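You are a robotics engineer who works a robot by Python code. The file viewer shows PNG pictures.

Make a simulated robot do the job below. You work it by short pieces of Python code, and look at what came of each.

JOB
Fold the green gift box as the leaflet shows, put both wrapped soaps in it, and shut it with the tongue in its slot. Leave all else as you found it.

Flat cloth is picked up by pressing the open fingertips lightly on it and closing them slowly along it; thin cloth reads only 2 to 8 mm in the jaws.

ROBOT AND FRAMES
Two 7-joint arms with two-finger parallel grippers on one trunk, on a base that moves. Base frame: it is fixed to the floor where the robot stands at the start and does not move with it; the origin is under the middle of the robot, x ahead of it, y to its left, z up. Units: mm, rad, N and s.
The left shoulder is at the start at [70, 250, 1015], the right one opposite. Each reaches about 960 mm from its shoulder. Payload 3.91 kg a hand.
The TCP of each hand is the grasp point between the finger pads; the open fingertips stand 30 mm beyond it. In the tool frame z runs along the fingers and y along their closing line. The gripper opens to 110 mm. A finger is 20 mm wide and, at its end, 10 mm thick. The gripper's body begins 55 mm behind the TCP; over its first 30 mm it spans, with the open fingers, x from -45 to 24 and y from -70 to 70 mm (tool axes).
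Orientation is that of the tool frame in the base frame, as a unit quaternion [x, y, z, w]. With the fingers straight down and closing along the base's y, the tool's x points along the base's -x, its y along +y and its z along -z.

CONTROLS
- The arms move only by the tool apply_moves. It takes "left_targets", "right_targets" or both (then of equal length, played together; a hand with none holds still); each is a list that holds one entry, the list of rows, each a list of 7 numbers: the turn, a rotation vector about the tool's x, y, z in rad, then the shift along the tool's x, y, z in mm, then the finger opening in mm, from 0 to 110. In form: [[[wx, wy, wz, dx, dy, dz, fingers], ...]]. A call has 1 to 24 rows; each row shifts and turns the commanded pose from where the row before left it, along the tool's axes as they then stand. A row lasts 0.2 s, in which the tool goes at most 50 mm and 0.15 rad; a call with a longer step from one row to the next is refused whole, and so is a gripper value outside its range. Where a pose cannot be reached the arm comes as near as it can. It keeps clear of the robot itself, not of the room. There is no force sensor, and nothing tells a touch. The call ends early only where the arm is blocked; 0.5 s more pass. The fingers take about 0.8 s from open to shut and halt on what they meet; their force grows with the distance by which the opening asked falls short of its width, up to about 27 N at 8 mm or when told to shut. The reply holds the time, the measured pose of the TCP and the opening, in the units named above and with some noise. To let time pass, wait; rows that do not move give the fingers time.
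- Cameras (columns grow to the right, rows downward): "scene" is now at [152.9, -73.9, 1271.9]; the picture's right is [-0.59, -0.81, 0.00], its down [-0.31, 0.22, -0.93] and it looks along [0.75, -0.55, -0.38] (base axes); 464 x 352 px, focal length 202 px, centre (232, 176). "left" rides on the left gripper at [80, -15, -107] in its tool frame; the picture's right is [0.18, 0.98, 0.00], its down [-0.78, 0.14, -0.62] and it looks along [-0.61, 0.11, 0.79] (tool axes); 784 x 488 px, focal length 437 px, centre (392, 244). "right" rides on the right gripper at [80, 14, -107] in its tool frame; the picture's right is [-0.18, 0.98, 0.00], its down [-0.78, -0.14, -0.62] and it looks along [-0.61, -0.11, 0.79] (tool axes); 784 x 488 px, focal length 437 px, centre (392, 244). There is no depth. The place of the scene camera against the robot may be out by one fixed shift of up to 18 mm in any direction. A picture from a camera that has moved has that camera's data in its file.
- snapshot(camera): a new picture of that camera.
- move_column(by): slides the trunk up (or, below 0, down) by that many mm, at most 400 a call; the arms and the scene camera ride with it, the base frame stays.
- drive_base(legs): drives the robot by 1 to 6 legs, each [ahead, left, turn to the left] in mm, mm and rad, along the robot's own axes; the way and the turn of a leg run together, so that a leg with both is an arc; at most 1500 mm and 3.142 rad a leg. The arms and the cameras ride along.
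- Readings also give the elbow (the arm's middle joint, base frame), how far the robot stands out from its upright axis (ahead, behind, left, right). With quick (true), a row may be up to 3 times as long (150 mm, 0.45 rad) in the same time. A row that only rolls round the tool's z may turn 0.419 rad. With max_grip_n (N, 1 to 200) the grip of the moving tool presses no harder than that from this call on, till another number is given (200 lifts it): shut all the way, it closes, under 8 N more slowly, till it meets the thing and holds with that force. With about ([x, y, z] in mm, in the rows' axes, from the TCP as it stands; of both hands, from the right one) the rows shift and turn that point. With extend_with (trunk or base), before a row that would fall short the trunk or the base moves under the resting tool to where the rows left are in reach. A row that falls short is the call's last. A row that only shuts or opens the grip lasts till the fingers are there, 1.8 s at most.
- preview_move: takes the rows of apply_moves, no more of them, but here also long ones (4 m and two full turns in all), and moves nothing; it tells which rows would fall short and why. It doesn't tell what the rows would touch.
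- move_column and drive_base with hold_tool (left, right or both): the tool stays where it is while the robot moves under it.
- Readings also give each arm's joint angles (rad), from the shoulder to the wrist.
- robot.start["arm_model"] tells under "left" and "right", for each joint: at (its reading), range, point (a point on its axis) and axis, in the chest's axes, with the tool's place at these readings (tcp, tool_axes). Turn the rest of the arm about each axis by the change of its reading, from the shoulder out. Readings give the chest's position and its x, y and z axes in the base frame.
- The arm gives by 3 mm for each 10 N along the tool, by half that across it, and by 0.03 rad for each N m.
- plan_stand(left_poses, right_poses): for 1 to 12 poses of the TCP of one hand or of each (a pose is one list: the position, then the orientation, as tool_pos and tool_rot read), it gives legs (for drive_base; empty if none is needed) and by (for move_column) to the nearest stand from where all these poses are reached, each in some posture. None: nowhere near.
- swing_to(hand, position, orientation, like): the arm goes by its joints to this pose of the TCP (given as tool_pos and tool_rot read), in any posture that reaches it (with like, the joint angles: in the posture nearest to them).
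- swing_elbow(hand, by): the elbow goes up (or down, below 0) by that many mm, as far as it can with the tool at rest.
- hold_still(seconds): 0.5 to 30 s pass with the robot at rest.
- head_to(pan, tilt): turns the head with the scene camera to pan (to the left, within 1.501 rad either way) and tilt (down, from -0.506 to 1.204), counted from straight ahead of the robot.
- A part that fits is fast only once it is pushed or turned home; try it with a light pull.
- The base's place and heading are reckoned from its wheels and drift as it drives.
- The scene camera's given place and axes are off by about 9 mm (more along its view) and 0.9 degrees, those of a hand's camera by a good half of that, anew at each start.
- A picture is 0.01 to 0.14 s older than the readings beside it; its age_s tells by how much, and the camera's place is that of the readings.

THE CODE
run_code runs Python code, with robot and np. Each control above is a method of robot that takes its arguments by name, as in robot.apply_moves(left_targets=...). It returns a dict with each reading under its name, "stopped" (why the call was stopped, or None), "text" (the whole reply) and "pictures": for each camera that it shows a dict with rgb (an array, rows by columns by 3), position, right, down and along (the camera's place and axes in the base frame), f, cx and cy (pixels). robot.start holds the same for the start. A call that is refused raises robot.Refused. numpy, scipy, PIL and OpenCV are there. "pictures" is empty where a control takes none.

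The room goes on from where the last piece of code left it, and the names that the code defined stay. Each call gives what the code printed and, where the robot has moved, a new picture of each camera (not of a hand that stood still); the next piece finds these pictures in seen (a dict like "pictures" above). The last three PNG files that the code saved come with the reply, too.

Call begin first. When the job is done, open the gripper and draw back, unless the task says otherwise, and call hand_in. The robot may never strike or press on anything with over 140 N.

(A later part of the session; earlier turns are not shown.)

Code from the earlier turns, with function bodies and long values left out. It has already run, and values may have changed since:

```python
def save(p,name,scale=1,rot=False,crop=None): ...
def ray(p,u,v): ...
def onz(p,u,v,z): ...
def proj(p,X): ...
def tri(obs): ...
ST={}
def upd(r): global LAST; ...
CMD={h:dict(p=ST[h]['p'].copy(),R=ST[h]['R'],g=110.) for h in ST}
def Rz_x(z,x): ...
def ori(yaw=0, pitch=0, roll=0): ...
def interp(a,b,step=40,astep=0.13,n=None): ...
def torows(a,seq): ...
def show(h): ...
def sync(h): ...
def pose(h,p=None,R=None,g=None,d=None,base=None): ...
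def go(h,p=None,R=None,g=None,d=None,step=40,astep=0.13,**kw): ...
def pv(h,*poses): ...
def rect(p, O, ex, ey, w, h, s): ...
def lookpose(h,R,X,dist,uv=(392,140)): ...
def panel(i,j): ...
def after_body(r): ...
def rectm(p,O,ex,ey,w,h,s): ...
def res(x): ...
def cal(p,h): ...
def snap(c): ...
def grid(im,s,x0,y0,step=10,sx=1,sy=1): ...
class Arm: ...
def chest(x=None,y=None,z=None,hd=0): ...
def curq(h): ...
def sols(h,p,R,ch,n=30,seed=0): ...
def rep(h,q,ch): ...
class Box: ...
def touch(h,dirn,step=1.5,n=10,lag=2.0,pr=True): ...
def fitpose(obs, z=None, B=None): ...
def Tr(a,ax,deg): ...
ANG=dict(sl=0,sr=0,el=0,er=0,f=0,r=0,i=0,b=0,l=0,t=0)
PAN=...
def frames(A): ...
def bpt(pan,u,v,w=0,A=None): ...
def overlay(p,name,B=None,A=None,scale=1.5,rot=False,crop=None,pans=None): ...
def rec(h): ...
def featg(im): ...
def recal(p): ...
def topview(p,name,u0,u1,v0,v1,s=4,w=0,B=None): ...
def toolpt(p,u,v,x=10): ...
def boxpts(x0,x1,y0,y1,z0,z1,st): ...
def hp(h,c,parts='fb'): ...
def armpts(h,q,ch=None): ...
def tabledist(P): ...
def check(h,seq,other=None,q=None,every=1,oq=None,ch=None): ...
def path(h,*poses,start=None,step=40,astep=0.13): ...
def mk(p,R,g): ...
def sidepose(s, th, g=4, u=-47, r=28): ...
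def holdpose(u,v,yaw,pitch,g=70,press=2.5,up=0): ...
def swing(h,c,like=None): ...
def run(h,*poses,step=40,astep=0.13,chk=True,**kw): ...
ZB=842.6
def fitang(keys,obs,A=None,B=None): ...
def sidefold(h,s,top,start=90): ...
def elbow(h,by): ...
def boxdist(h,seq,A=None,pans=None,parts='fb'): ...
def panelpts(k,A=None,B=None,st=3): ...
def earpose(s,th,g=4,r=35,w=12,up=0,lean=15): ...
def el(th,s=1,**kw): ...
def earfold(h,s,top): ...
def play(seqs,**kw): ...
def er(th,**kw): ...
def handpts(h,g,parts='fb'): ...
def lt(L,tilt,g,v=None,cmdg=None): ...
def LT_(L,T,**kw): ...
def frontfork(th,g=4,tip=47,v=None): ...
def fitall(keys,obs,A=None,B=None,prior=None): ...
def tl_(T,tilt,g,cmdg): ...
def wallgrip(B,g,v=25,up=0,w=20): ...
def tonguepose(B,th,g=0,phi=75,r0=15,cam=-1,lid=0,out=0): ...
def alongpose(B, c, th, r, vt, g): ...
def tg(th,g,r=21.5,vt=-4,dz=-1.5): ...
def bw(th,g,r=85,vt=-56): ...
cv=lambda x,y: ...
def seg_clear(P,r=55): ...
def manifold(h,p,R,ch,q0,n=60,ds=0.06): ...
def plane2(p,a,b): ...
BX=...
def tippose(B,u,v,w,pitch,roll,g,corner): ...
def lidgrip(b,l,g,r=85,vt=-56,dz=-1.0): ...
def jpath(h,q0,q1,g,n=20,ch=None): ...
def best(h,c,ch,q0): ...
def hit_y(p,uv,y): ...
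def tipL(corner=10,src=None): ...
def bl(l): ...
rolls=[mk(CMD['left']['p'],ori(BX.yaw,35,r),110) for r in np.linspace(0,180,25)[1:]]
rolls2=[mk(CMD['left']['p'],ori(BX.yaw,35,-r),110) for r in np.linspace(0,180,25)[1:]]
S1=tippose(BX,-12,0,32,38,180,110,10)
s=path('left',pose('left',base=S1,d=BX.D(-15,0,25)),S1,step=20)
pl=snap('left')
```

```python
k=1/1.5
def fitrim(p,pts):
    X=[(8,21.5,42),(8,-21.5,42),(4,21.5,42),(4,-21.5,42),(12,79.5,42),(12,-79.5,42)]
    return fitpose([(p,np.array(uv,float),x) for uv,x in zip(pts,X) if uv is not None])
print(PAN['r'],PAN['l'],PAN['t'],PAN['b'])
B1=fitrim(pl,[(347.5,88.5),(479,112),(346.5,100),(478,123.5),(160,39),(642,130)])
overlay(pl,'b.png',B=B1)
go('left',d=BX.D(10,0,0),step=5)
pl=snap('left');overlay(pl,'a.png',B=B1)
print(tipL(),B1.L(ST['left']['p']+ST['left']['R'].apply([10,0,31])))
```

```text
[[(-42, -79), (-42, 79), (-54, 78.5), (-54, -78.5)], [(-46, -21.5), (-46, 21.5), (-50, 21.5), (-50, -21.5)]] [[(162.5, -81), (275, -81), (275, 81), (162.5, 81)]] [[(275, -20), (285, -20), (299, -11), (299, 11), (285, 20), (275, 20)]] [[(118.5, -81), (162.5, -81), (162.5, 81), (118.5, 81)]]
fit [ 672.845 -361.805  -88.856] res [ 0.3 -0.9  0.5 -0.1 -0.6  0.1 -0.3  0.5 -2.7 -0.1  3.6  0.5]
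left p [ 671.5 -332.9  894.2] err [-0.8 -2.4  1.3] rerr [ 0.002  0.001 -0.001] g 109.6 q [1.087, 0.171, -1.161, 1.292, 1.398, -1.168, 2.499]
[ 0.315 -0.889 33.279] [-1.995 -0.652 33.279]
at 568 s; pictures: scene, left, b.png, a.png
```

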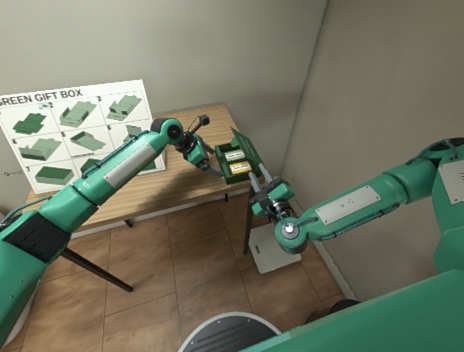

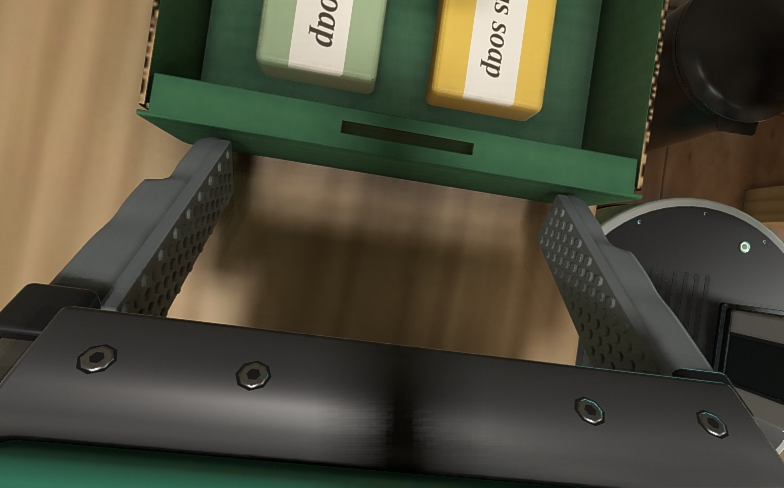

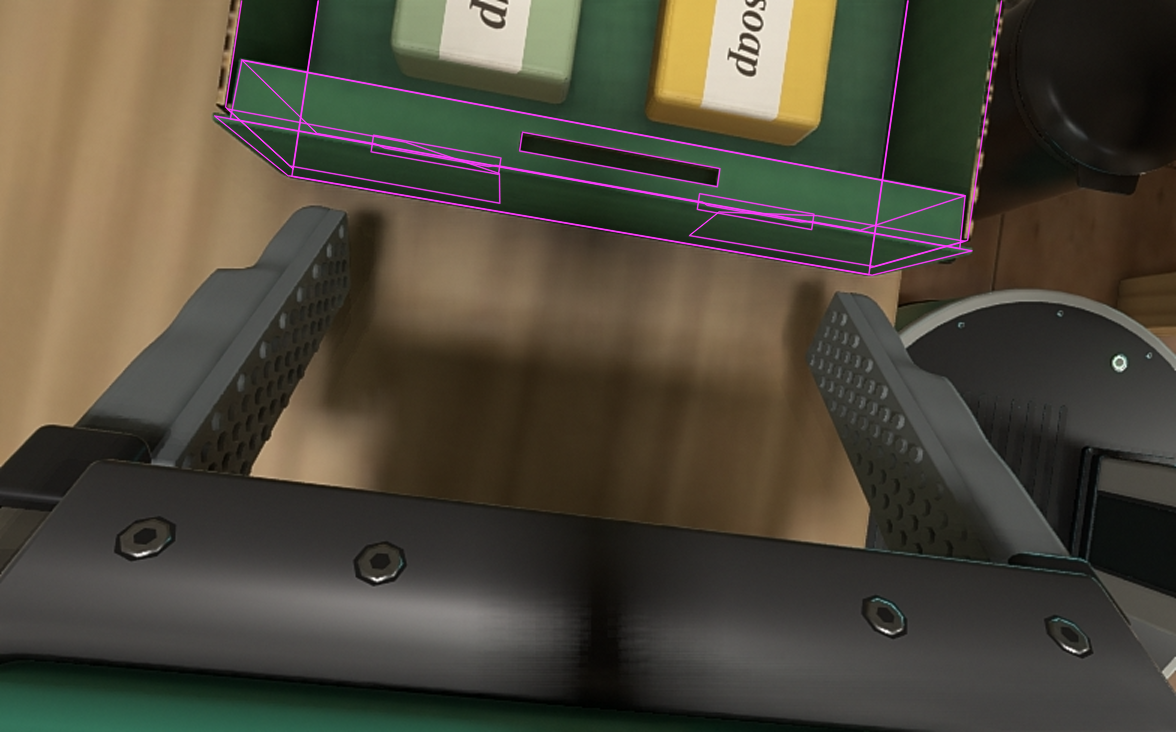

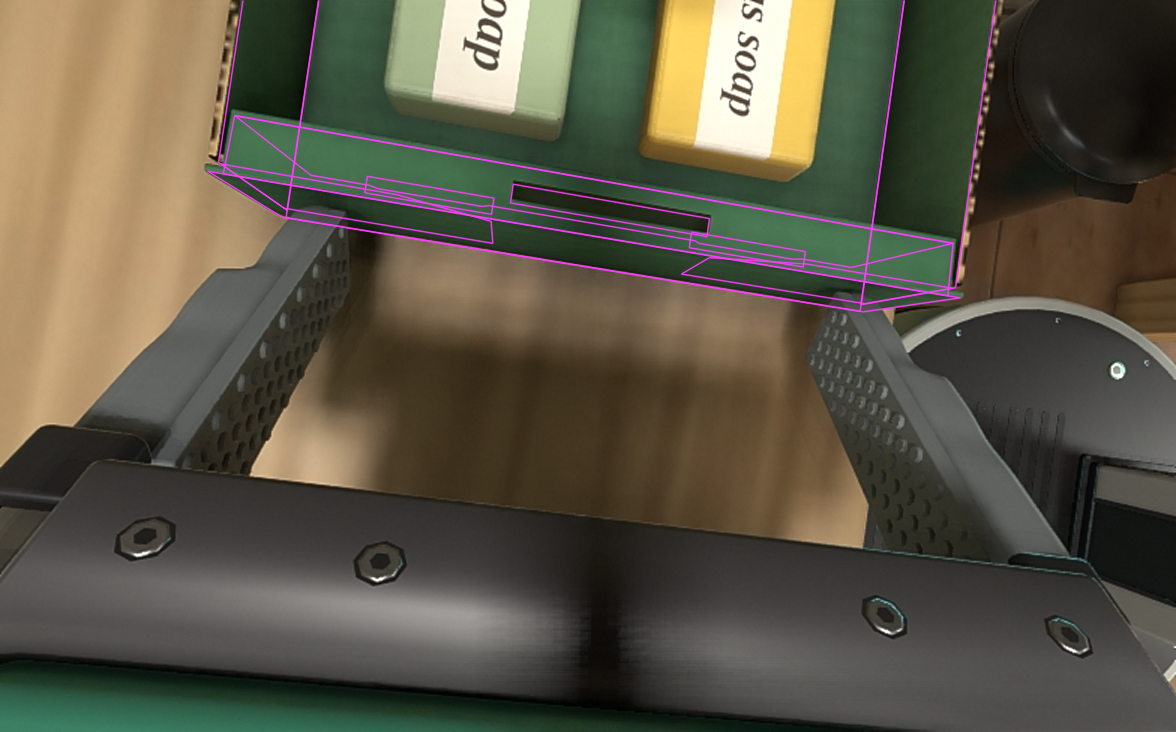

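```python
def vpose(b,l,da=0,db=0,ra=32,rb=80,vt=-25,B=None):
    B=B or BX;A=dict(ANG,b=b,l=l)
    a=bpt('b',118.5+ra,0,-1.5-da,A);c=bpt('l',162.5+rb,0,-1.5-db,A)
    e=c-a;g=np.linalg.norm(e);e/=g;r=np.array([e[2],0,-e[0]])
    C=(a+c)/2+10*r
    return mk(B.P(np.array([C[0],vt-31,C[2]])),B.R*Rz_x([0,1,0],r),g)
def tongue(b,l,t=None):
    A=dict(ANG,b=b,l=l);
    if t: A['t']=t
    return bpt('t',299,0,-0.75,A)[[0,2]]
for b,l in [(57,77),(70,78),(80,80),(84,83),(84,85),(90,90)]:
    c=vpose(b,l);print(b,l,np.round(BX.L(c['p']),1),round(c['g'],1),np.round((BX.R.inv()*c['R']).apply([1,0,0]),2),np.round(tongue(b,l),1))
V0=vpose(57,77,7,7,vt=-120);V1=vpose(57,77,7,7)
s=path('right',V0,V1)
q=check('right',s);boxdist('right',s,parts='fb')
s2=[vpose(b,l) for b,l in [(57,77),(64,77),(70,78),(76,79),(80,80),(84,83),(84,85),(87,88),(90,90)]]
check('right',s2,q=q)
```

```text
57 77 [120.7 -56.   66.5] 85.1 [0.82 0.   0.58] [ 45.4 103. ]
70 78 [105.2 -56.   64.9] 85.0 [ 0.65 -0.    0.76] [23.4 82. ]
80 80 [ 93.3 -56.   60.4] 84.6 [ 0.48 -0.    0.88] [10.  60.2]
84 83 [ 88.2 -56.   56.7] 84.0 [0.38 0.   0.93] [ 5.7 46.3]
84 85 [ 87.5 -56.   55.5] 83.6 [0.34 0.   0.94] [ 5.7 42.2]
90 90 [ 80.9 -56.   48.6] 82.6 [ 0.16 -0.    0.99] [ 3.6 20.1]
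right: ikerr 0.1 margin 0.18 other 78 leaflet 288 table 17 rwall 86 bwall 456 end q=[ 0.99  1.01 -1.7   2.06 -0.74 -1.22 -0.17] m=0.45 elbow=[ 296. -806. 1054.] wrist=[ 430. -492.  909.]
right {'floor': 32, 'f': 61, 'r': 59, 'i': 57, 'b': 8, 'l': 8, 't': 25, 'sl': 109, 'el': 126, 'sr': 25, 'er': 61}
right: ikerr 0.1 margin 0.45 other 30 leaflet 231 table 17 rwall 109 bwall 456 end q=[ 1.1   0.87 -1.87  2.02 -0.71 -1.36 -0.98] m=0.49 elbow=[ 345. -770. 1052.] wrist=[ 429. -447.  891.]
at 568 s; pictures: none, as the robot has not moved
```

```python
play({'right':path('right',V0)},max_grip_n=200)
pr=snap('right');overlay(pr,'a.png')
play({'right':path('right',V1,step=25)})
pr=snap('right');overlay(pr,'b.png')
```

```text
right p [ 524.1 -487.2  911. ] err [-1.3  2.6  1.7] rerr [ 0.007 -0.     0.004] g 93.1 q [0.874, 1.103, -1.745, 2.285, -0.878, -1.368, -0.211]
right p [ 622.  -484.9  910. ] err [1.7 2.4 0.7] rerr [0.003 0.001 0.002] g 93.1 q [0.991, 1.009, -1.693, 2.075, -0.737, -1.222, -0.185]
at 573 s; pictures: scene, right, a.png, b.png
```

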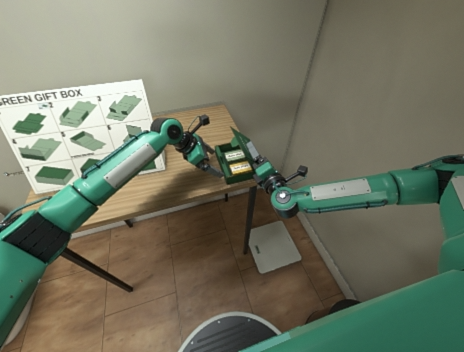

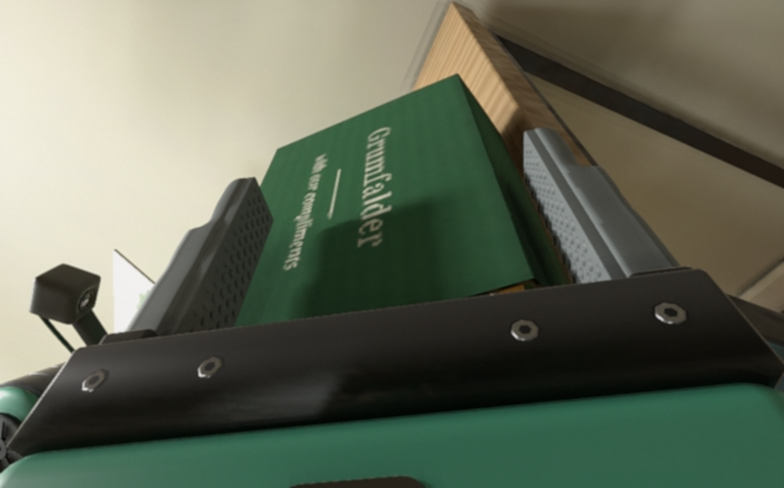

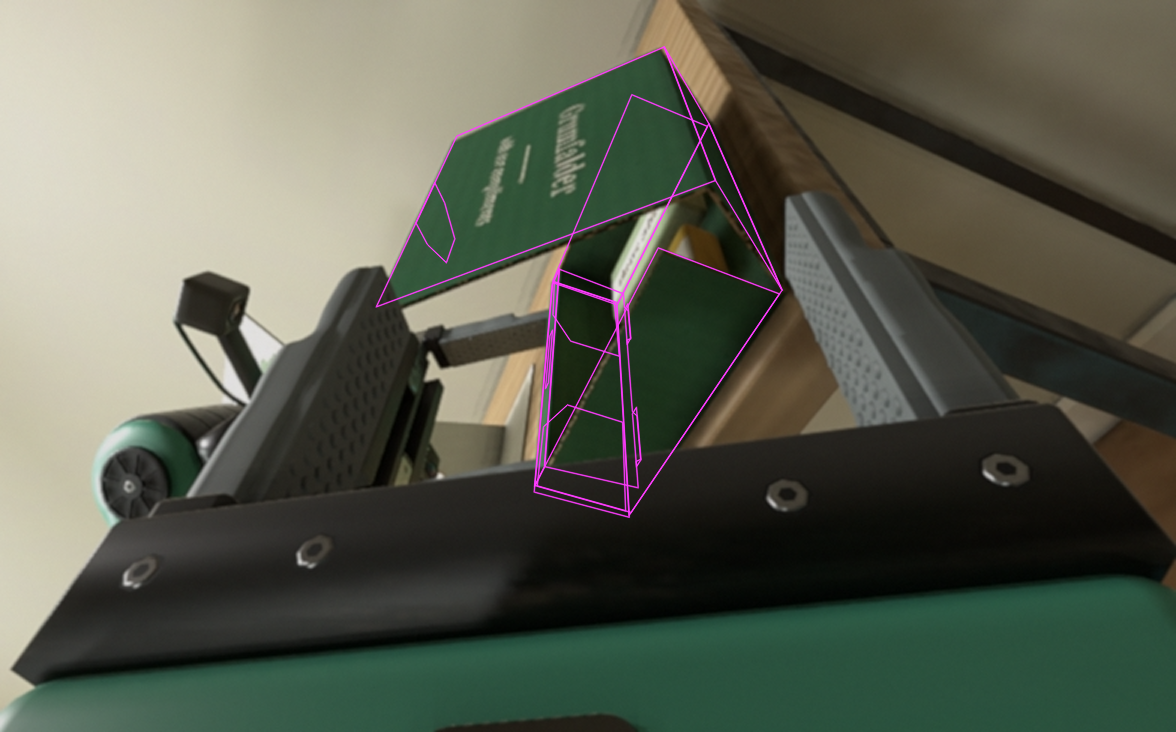

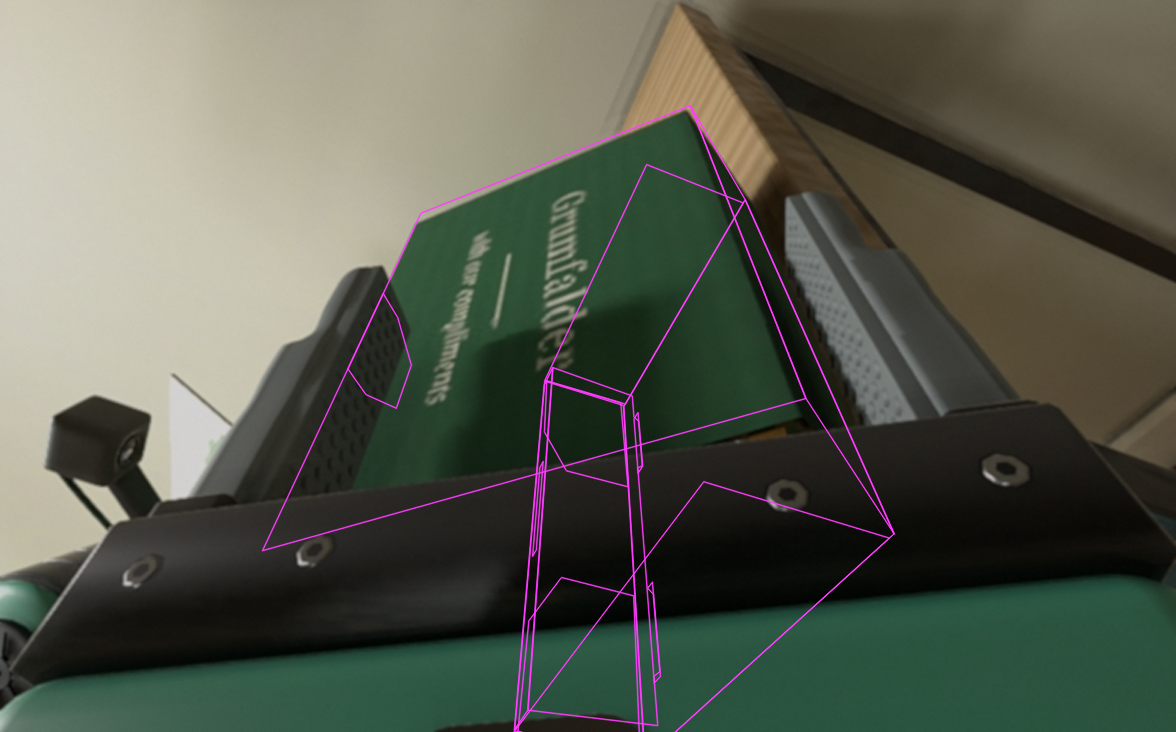

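```python
from scipy.optimize import brentq
OFF=np.array([-1.0,-2.4,-1.0]);GV=84.0
def vp(b,l,da=0,db=0,ra=32,B=None,g=None):
    g=g or GV
    rb=brentq(lambda r:vpose(b,l,da,db,ra,r,B=B)['g']-g,40,112)
    c=vpose(b,l,da,db,ra,rb,B=B);c['g']=g;c['p']=c['p']+OFF;return c
s=[vp(57,77,3,3)]*3+[vp(b,l,da,db) for b,l,da,db in [(58,77,0,1),(62,77,0,1),(66,77,0,1),(70,78,0,1),(74,78.5,0,0),(77,79,0,0),(80,80,0,0)]]
play({'right':s})
ANG.update(b=80,l=80)
pl=snap('left');overlay(pl,'a.png',pans=['l','t','r']);pr=snap('right');overlay(pr,'b.png')
```

```text
right p [ 619.9 -454.8  902.9] err [1.4 2.1 1. ] rerr [ 0.001  0.001 -0.002] g 84.2 q [1.052, 0.925, -1.789, 2.063, -0.717, -1.314, -0.681]
at 575 s; pictures: scene, right, a.png, b.png
```

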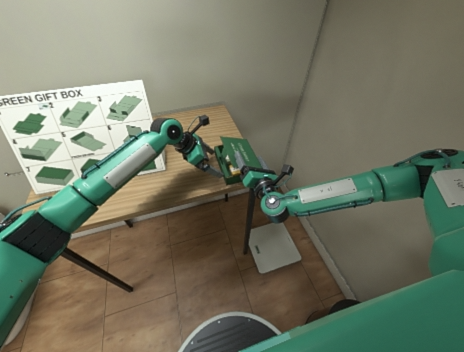

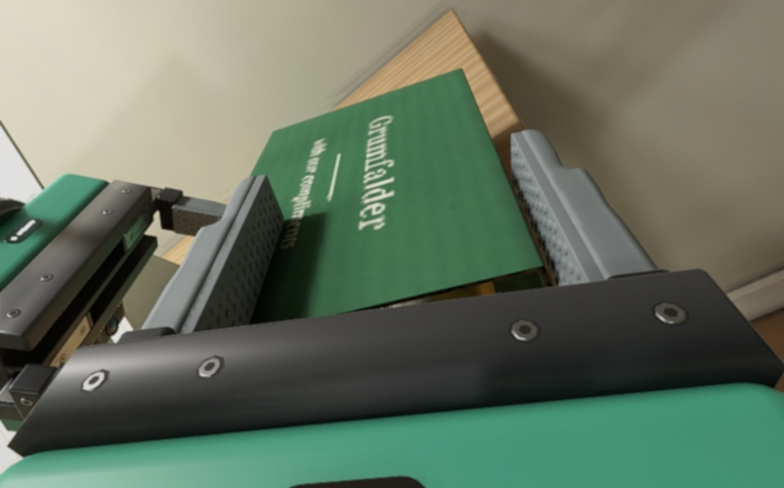

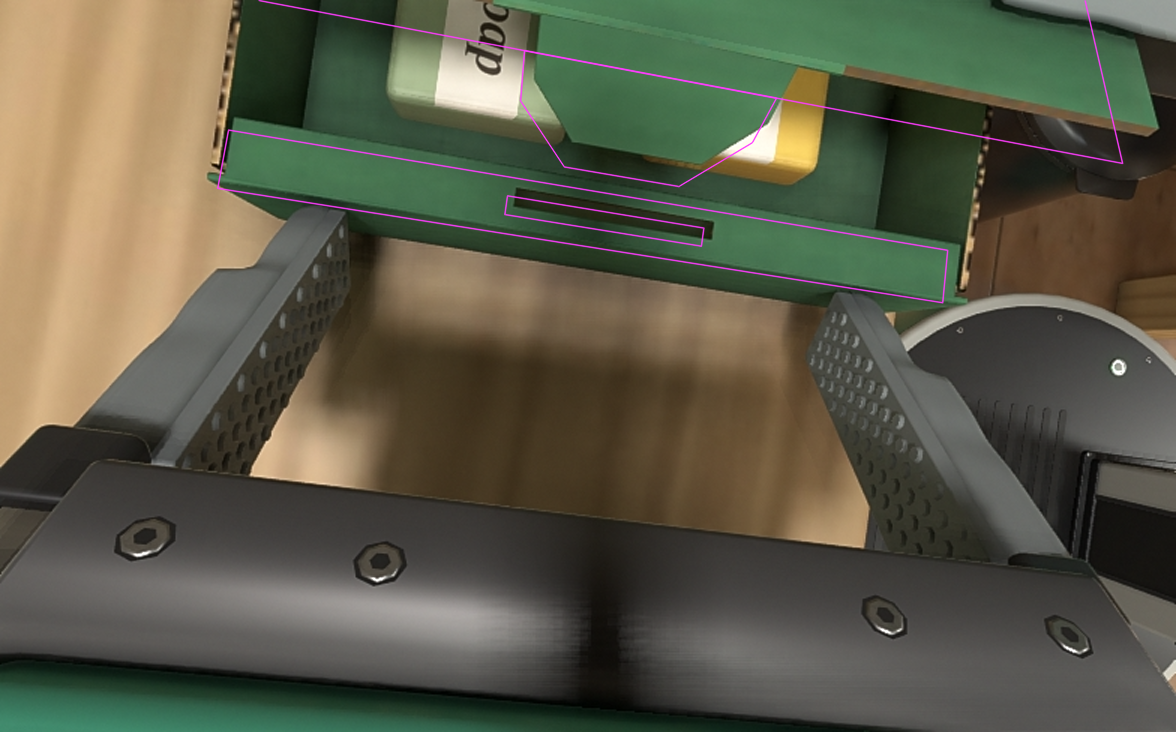

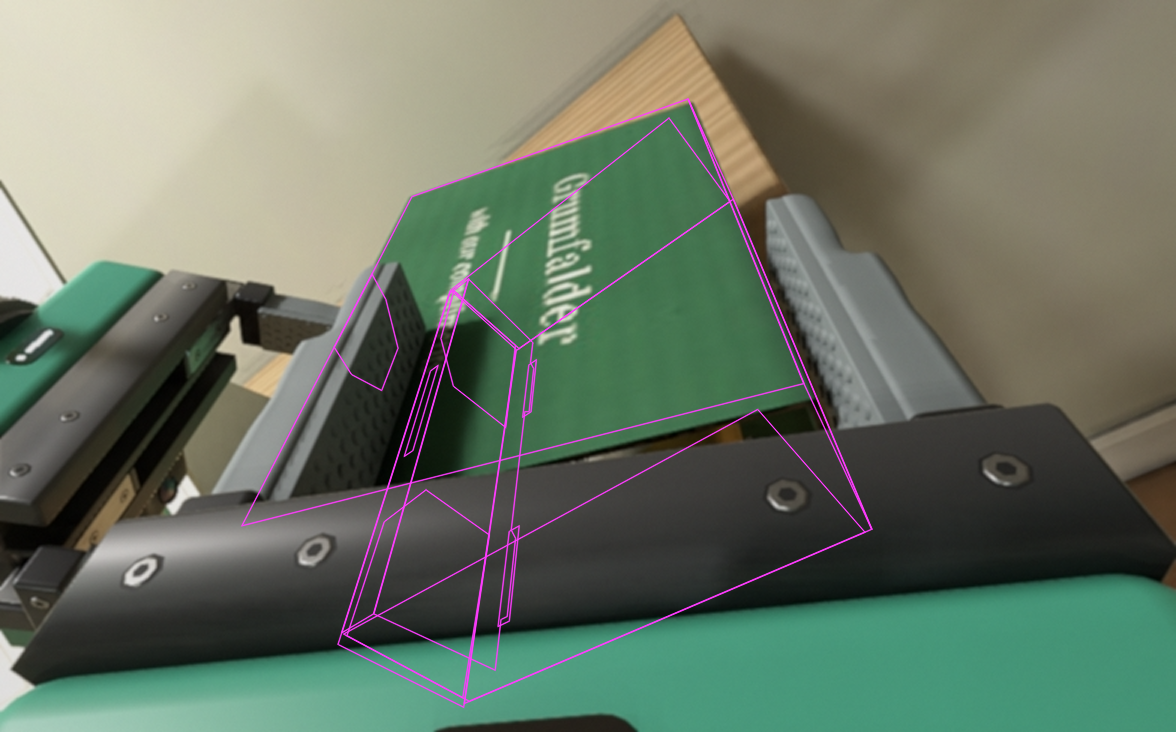

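```python
save(pl,'c.png',4,crop=(310,0,600,175))
B1=fitrim(pl,[np.array(x)*k for x in [(516,188),(713,222),(514,205),(712,239),(235,119),(961,245)]])
obs=[(pl,np.array((571,141))*k,'t',(299,11,-1.5)),(pl,np.array((690,163))*k,'t',(299,-11,-1.5)),(pl,np.array((1148,135))*k,'l',(275,-81,0))]
A1=fitang(['b','l'],obs,B=B1)
print(bpt('t',299,0,-0.75,A1), B1.L(pl['position']))
overlay(pl,'a.png',B=B1,A=A1,pans=['l','t','r'],scale=3,crop=(300,0,784,200))
```

```text
fit [ 671.107 -361.39   -88.819] res [ 1.  -0.4  0.1 -0.7  0.6  0.8 -1.  -0.  -0.2  0.1 -0.6  0.3]
{'b': 76.3, 'l': 82.6} [ 4.9  2.   3.1  1.3 -1.4 -2. ]
[13.157  0.    61.99 ] [-28.136  16.514 181.963]
at 575 s; pictures: c.png, a.png
```

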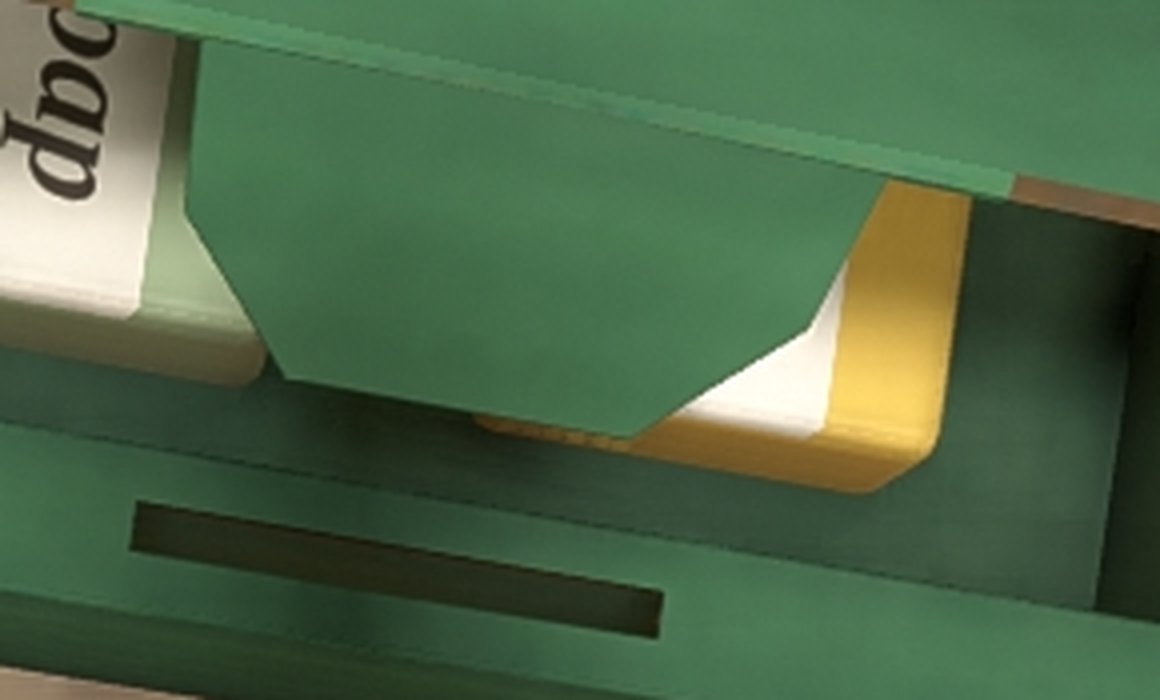

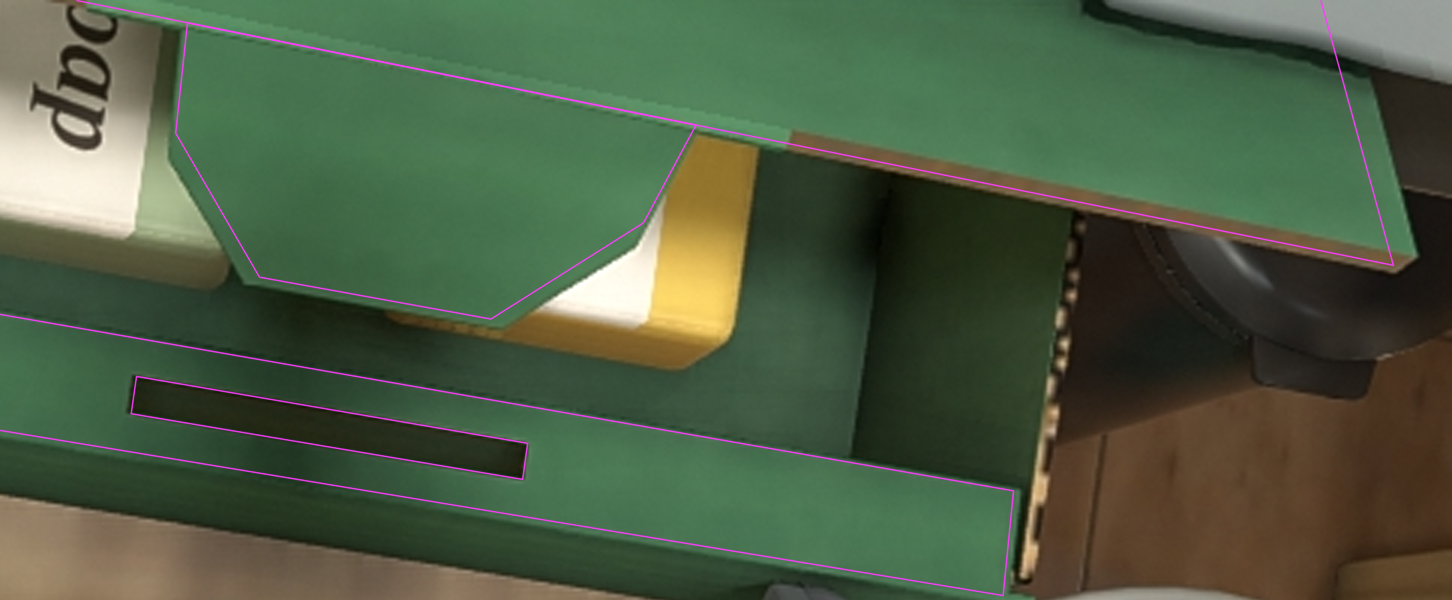

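```python
DA,DB=-2.1,-1.0
print(vp(76.3,82.6,DA,DB)['p']-CMD['right']['p'])
s=[vp(b,l,DA,DB) for b,l in [(78,82.3),(80,82.2),(81.5,82.3),(83,82.5)]]
print(tongue(83,82.5))
play({'right':s})
pl=snap('left');save(pl,'a.png',3,crop=(300,0,784,200))
```

```text
[ 0.008 -0.319  0.366]
[ 6.619 49.318]
right p [ 619.  -449.   899.8] err [0.7 1.4 0.7] rerr [-0.    -0.001 -0.   ] g 84.6 q [1.059, 0.904, -1.806, 2.056, -0.717, -1.333, -0.78]
at 576 s; pictures: scene, right, a.png
```

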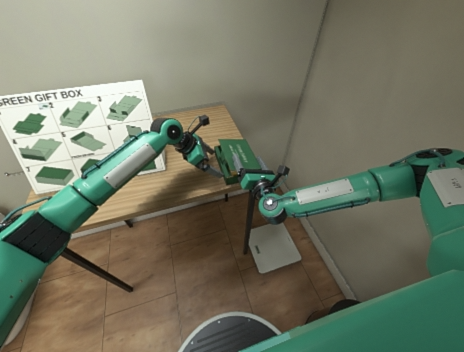

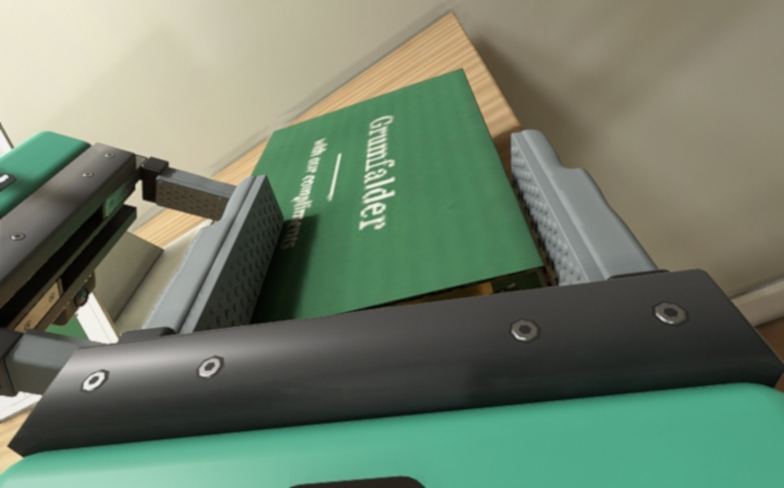

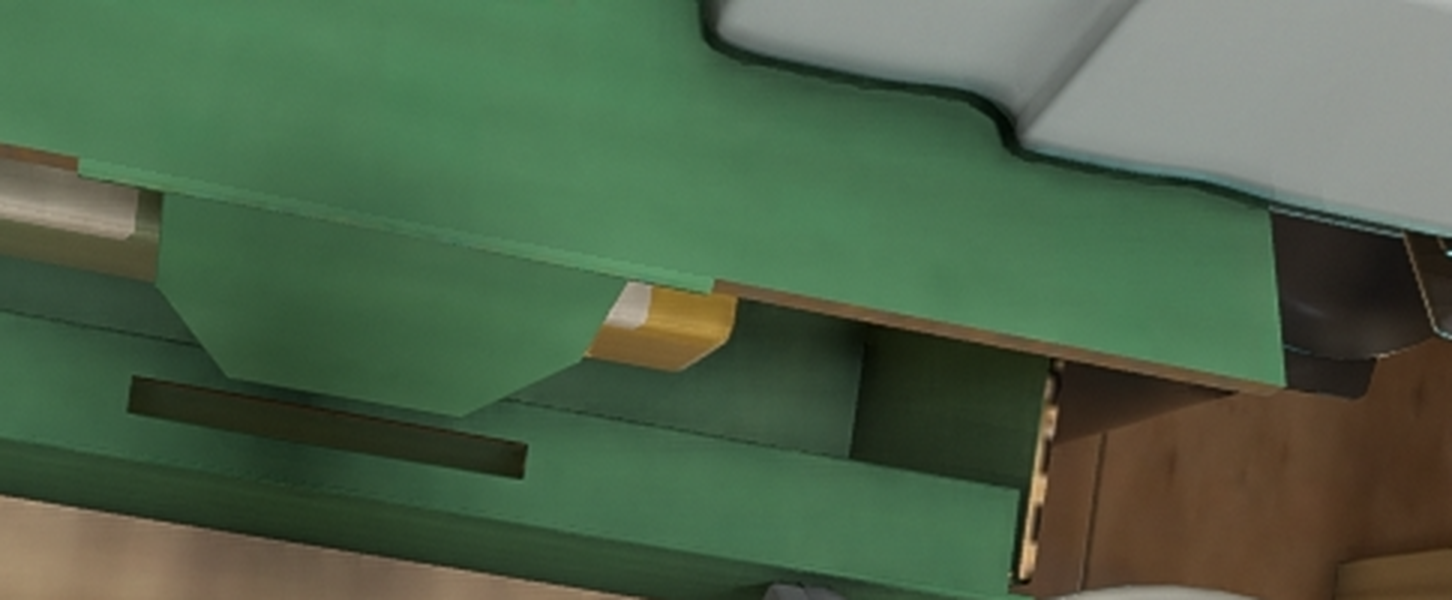

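```python
def c3(x,y): return np.array([300+(x+0.5)/3-0.5,(y+0.5)/3-0.5])
def meas(p,t1,t2,corner):
    obs=[(p,c3(*t1),'t',(299,11.5,-1.5)),(p,c3(*t2),'t',(299,-11.5,-1.5)),(p,c3(*corner),'l',(275,-81.5,0))]
    A=fitang(['b','l'],obs,B=B1);print('tip centre',bpt('t',299,0,-0.75,A));return A
pl0=pl
B1=fitrim(pl,[c3(134,376),c3(527,443),c3(129,412),c3(524,479),None,c3(1018,490)])
A1=meas(pl,(228,377),(462,416),(1272,393))
for w in (42,45,48,51): print(w,B1.L(onz(pl,*((c3(228,377)+c3(462,416))/2),ZB+w)))
```

```text
fit [ 671.085 -361.478  -88.805] res [ 0.3 -0.1 -0.3 -0.3  0.2  0.4 -0.9 -0.2  0.8  0.2]
{'b': 81.5, 'l': 83.5} [ 1.6  0.9 -2.3  0.6  0.2 -1.4]
tip centre [ 7.789  0.    50.171]
42 [ 9.586 -1.01  42.   ]
45 [ 8.778 -0.636 45.   ]
48 [ 7.97  -0.262 48.   ]
51 [ 7.162  0.112 51.   ]
at 576 s; pictures: none, as the robot has not moved
```

```python
s=[vp(b,l,DA,DB) for b,l in [(84.2,82.5),(85.2,83.0)]]
play({'right':s})
pl=snap('left');save(pl,'a.png',3,crop=(300,0,784,200))
```

```text
right p [ 618.6 -445.9  898.6] err [0.4 2.1 1.1] rerr [-0.007 -0.001  0.001] g 84.6 q [1.065, 0.897, -1.815, 2.051, -0.719, -1.337, -0.827]
at 577 s; pictures: scene, right, a.png
```

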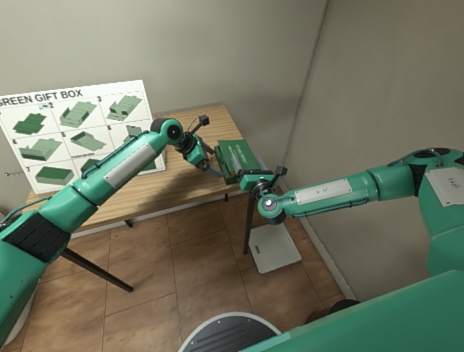

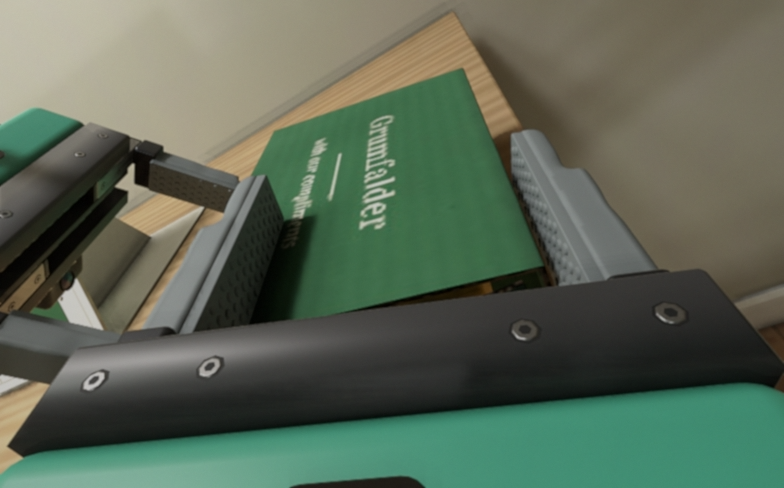

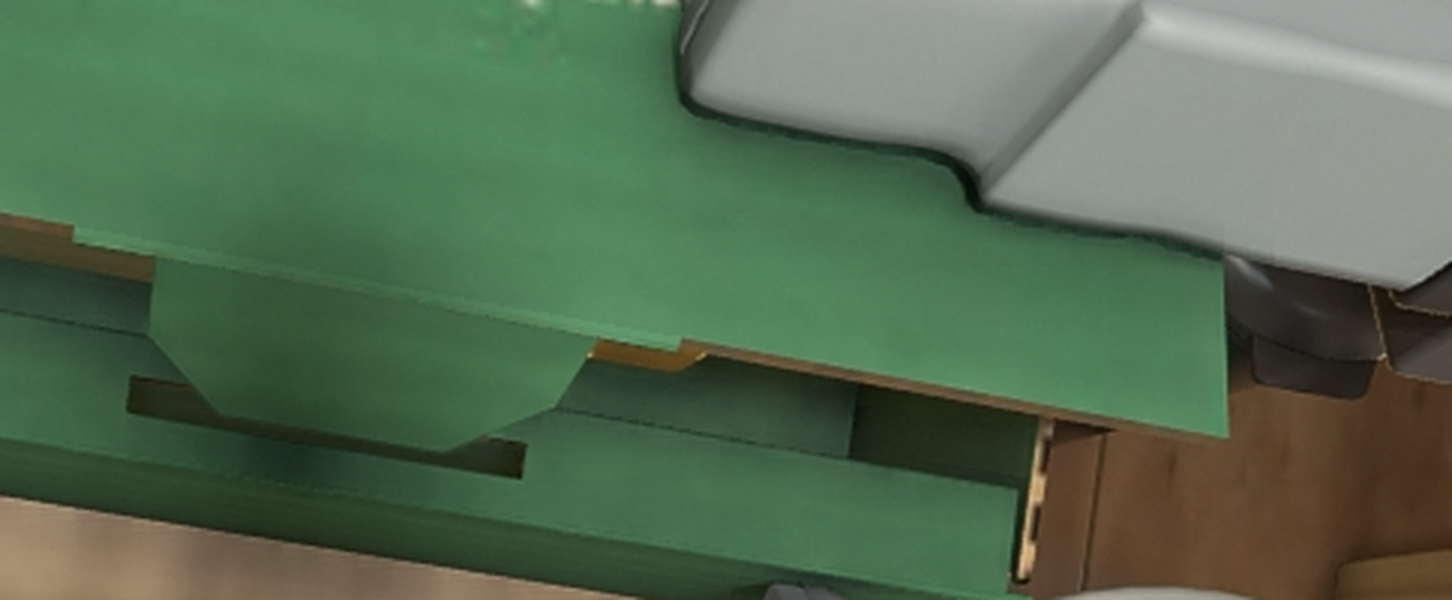

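```python
A1=meas(pl,(220,413),(446,452),(1216,441))
for w in (42,43,44,45,46): print(w,B1.L(onz(pl,*((c3(220,413)+c3(446,452))/2),ZB+w)))
# ideal path: keep the tongue's crossing of the rim plane at the slot's middle
def cross_u(b,l,w=41.3):
    A=dict(ANG,b=b,l=l);p0=bpt('t',275,0,-0.75,A);p1=bpt('t',299,0,-0.75,A);t=(w-p0[2])/(p1[2]-p0[2]);return (p0+(p1-p0)*t)[0],p1
for th in (168,169,170,171,173,175,177,179,180):
    b=brentq(lambda b:cross_u(b,th-b)[0]-6.2,70,100);print(th,round(b,1),np.round(cross_u(b,th-b)[1],1))
```

```text
{'b': 84.1, 'l': 84.1} [ 2.3  0.8 -2.2 -0.3  0.3 -0.4]
tip centre [ 5.657  0.    44.001]
42 [ 5.557 -0.137 42.   ]
43 [ 5.317 -0.018 43.   ]
44 [ 5.076  0.101 44.   ]
45 [ 4.836  0.221 45.   ]
46 [ 4.595  0.34  46.   ]
168 82.3 [ 7.   0.  44.1]
169 83.1 [ 6.4  0.  42.2]
170 83.8 [ 5.9  0.  40.2]
171 84.5 [ 5.5  0.  38.2]
173 85.7 [ 4.8  0.  34.2]
175 86.7 [ 4.4  0.  30.1]
177 87.6 [ 4.3  0.  26.1]
179 88.3 [ 4.5  0.  22.1]
180 88.5 [ 4.7  0.  20.1]
at 577 s; pictures: none, as the robot has not moved
```

```python
s=[vp(b,l,DA,DB) for b,l in [(85.0,84.2),(85.1,85.4)]]
play({'right':s})
pl=snap('left');save(pl,'a.png',3,crop=(300,0,784,200))
```

```text
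right p [ 618.5 -444.9  896.5] err [0.3 2.2 0.4] rerr [-0.006 -0.003 -0.001] g 84.6 q [1.066, 0.89, -1.82, 2.047, -0.719, -1.346, -0.864]
at 577 s; pictures: scene, a.png
```

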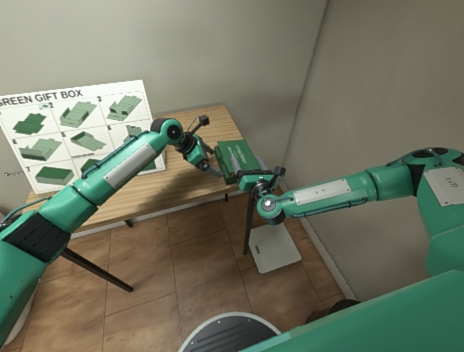

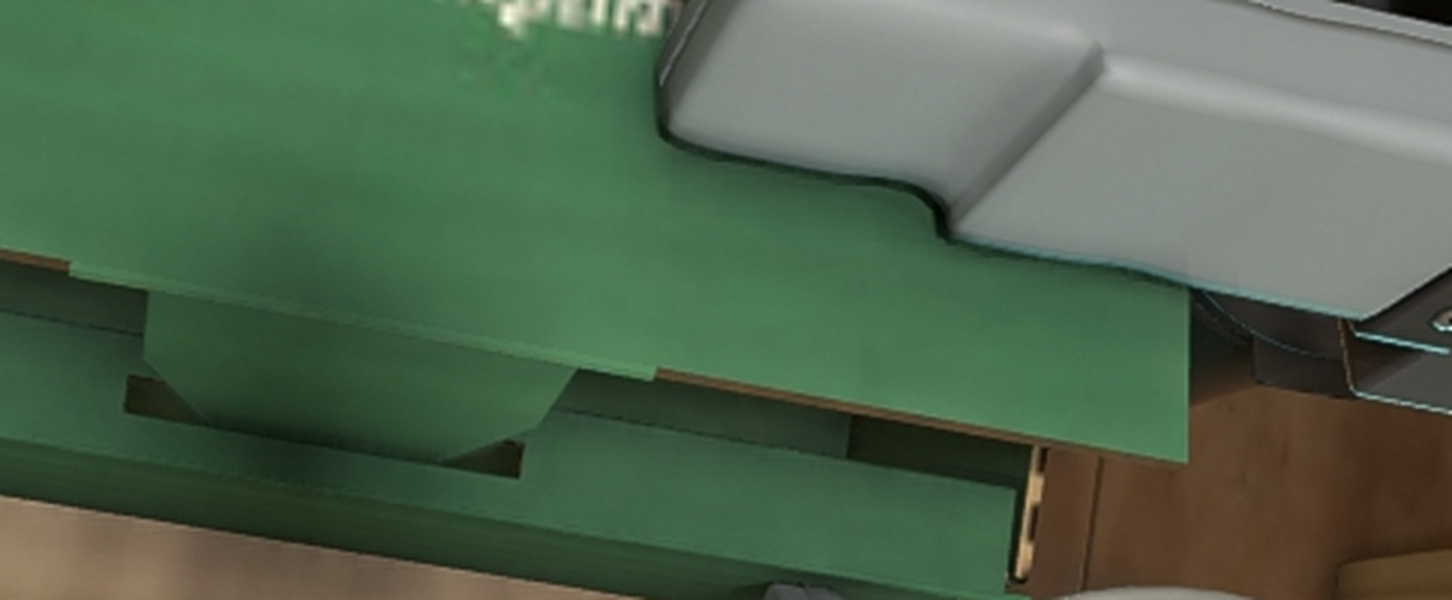

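```python
s=[vp(b,th-b,DA,DB) for b,th in [(85.6,171.7),(86.2,173),(86.8,174),(87.3,175)]]
play({'right':s})
pl=snap('left');save(pl,'a.png',3,crop=(300,0,784,200))
```

```text
right p [ 619.5 -443.8  895. ] err [1.4 0.4 1.8] rerr [-0.001 -0.001  0.003] g 84.6 q [1.098, 0.881, -1.859, 2.049, -0.709, -1.36, -0.923]
at 579 s; pictures: scene, right, a.png
```

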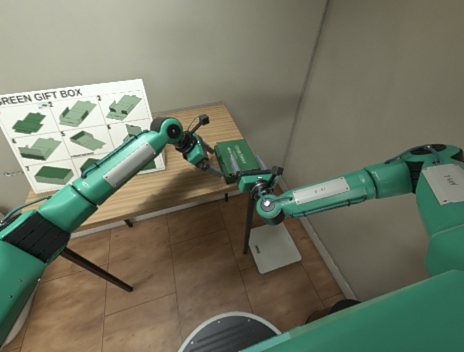

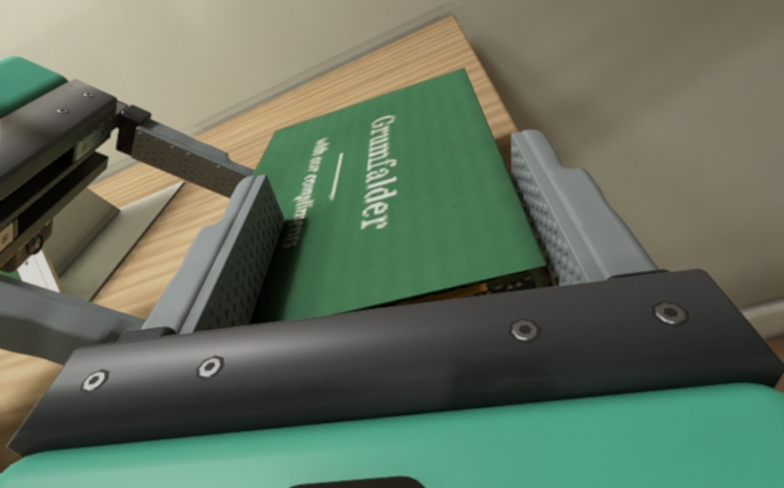

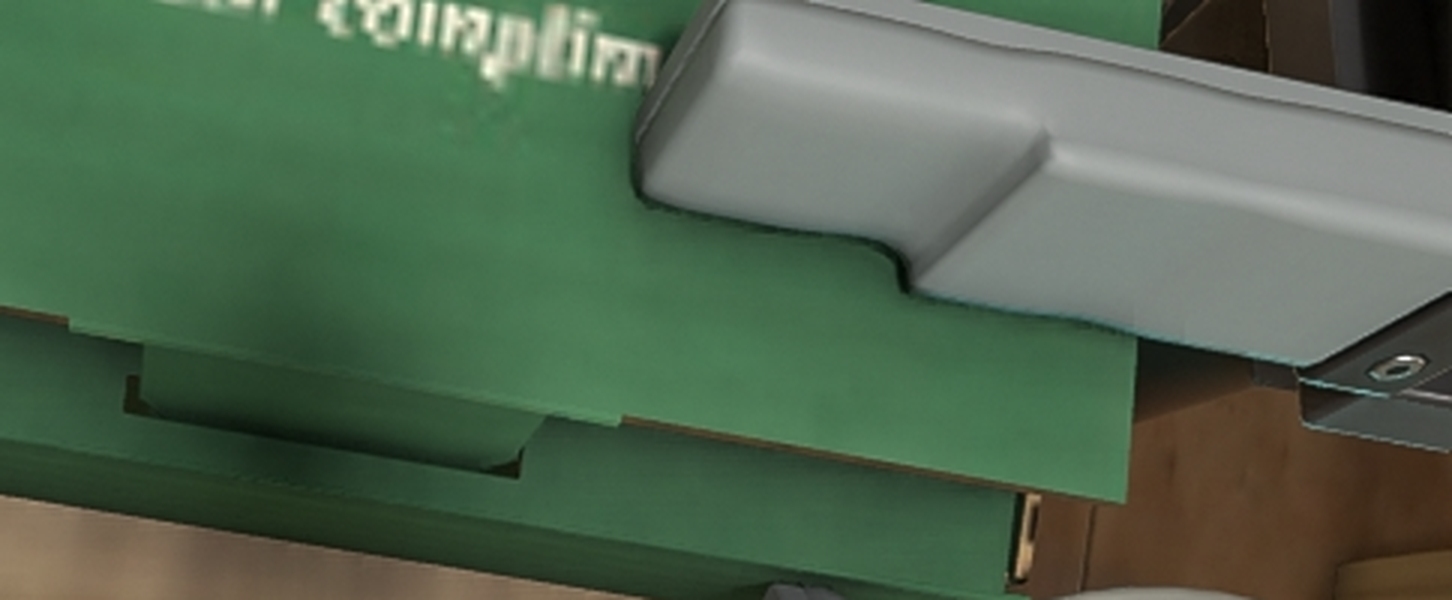

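```python
s=[vp(b,th-b,DA,DB) for b,th in [(87.9,176),(88.4,177),(88.9,178),(89.3,179)]]
play({'right':s})
pl=snap('left');save(pl,'a.png',3,crop=(300,0,784,200))
```

```text
right p [ 618.5 -438.6  892. ] err [0.4 3.2 1.6] rerr [ 0.    -0.004  0.002] g 84.1 q [1.103, 0.871, -1.873, 2.04, -0.714, -1.365, -0.983]
at 580 s; pictures: scene, right, a.png
```

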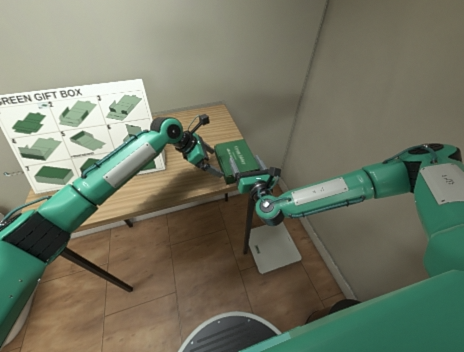

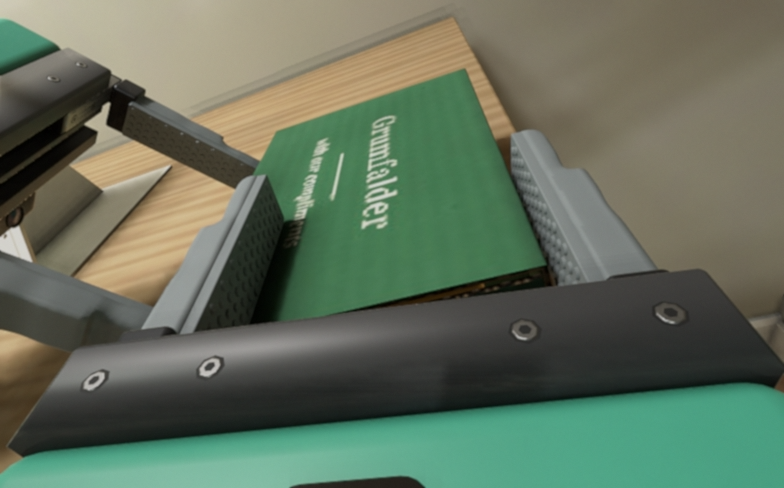

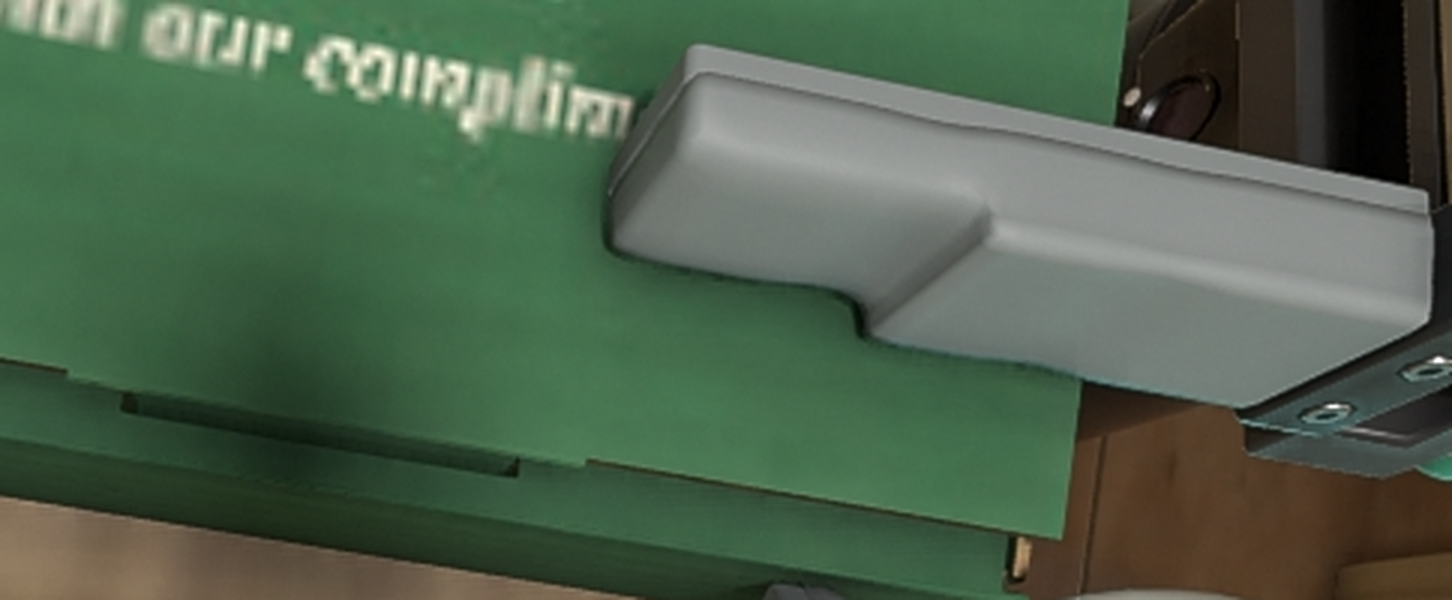

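```python
def fB():
    c=ST['right'];return BX.L(c['p']+c['R'].apply([-10,0,0])+np.array([c['R'].apply([0,s*c['g']/2,0]) for s in (1,-1)]))[:,[0,2]].round(1).tolist()
print(fB())
for i,(b,th) in enumerate([(89.5,180.2),(89.6,181.4),(89.7,182.6),(89.7,183.8)]):
    play({'right':[vp(b,th-b,DA,DB)]});print(fB())
    pl=snap('left');save(pl,'abcd'[i]+'.png',3,crop=(300,60,784,220))
```

```text
[[117.5, 32.5], [34.5, 46.5]]
right p [ 618.1 -438.2  891.6] err [0.  3.2 2. ] rerr [-0.001 -0.002  0.002] g 84.1 q [1.105, 0.869, -1.876, 2.04, -0.71, -1.368, -1.005]
[[117.4, 33.1], [34.2, 45.2]]
right p [ 618.7 -438.6  890.6] err [0.6 2.4 1.9] rerr [ 0.006 -0.     0.002] g 84.0 q [1.107, 0.867, -1.878, 2.039, -0.709, -1.368, -1.019]
[[118.0, 32.6], [34.7, 43.5]]
right p [ 617.9 -439.4  891.4] err [-0.2  1.2  3.5] rerr [0.008 0.001 0.004] g 83.9 q [1.11, 0.866, -1.88, 2.039, -0.705, -1.368, -1.038]
[[119.0, 34.2], [35.7, 43.5]]
right p [ 617.9 -439.3  891.8] err [-0.1  1.   4.8] rerr [ 0.011  0.001 -0.   ] g 83.8 q [1.112, 0.866, -1.881, 2.039, -0.703, -1.37, -1.054]
[[119.1, 35.3], [35.7, 43.1]]
at 582 s; pictures: scene, right, b.png, c.png, d.png
```

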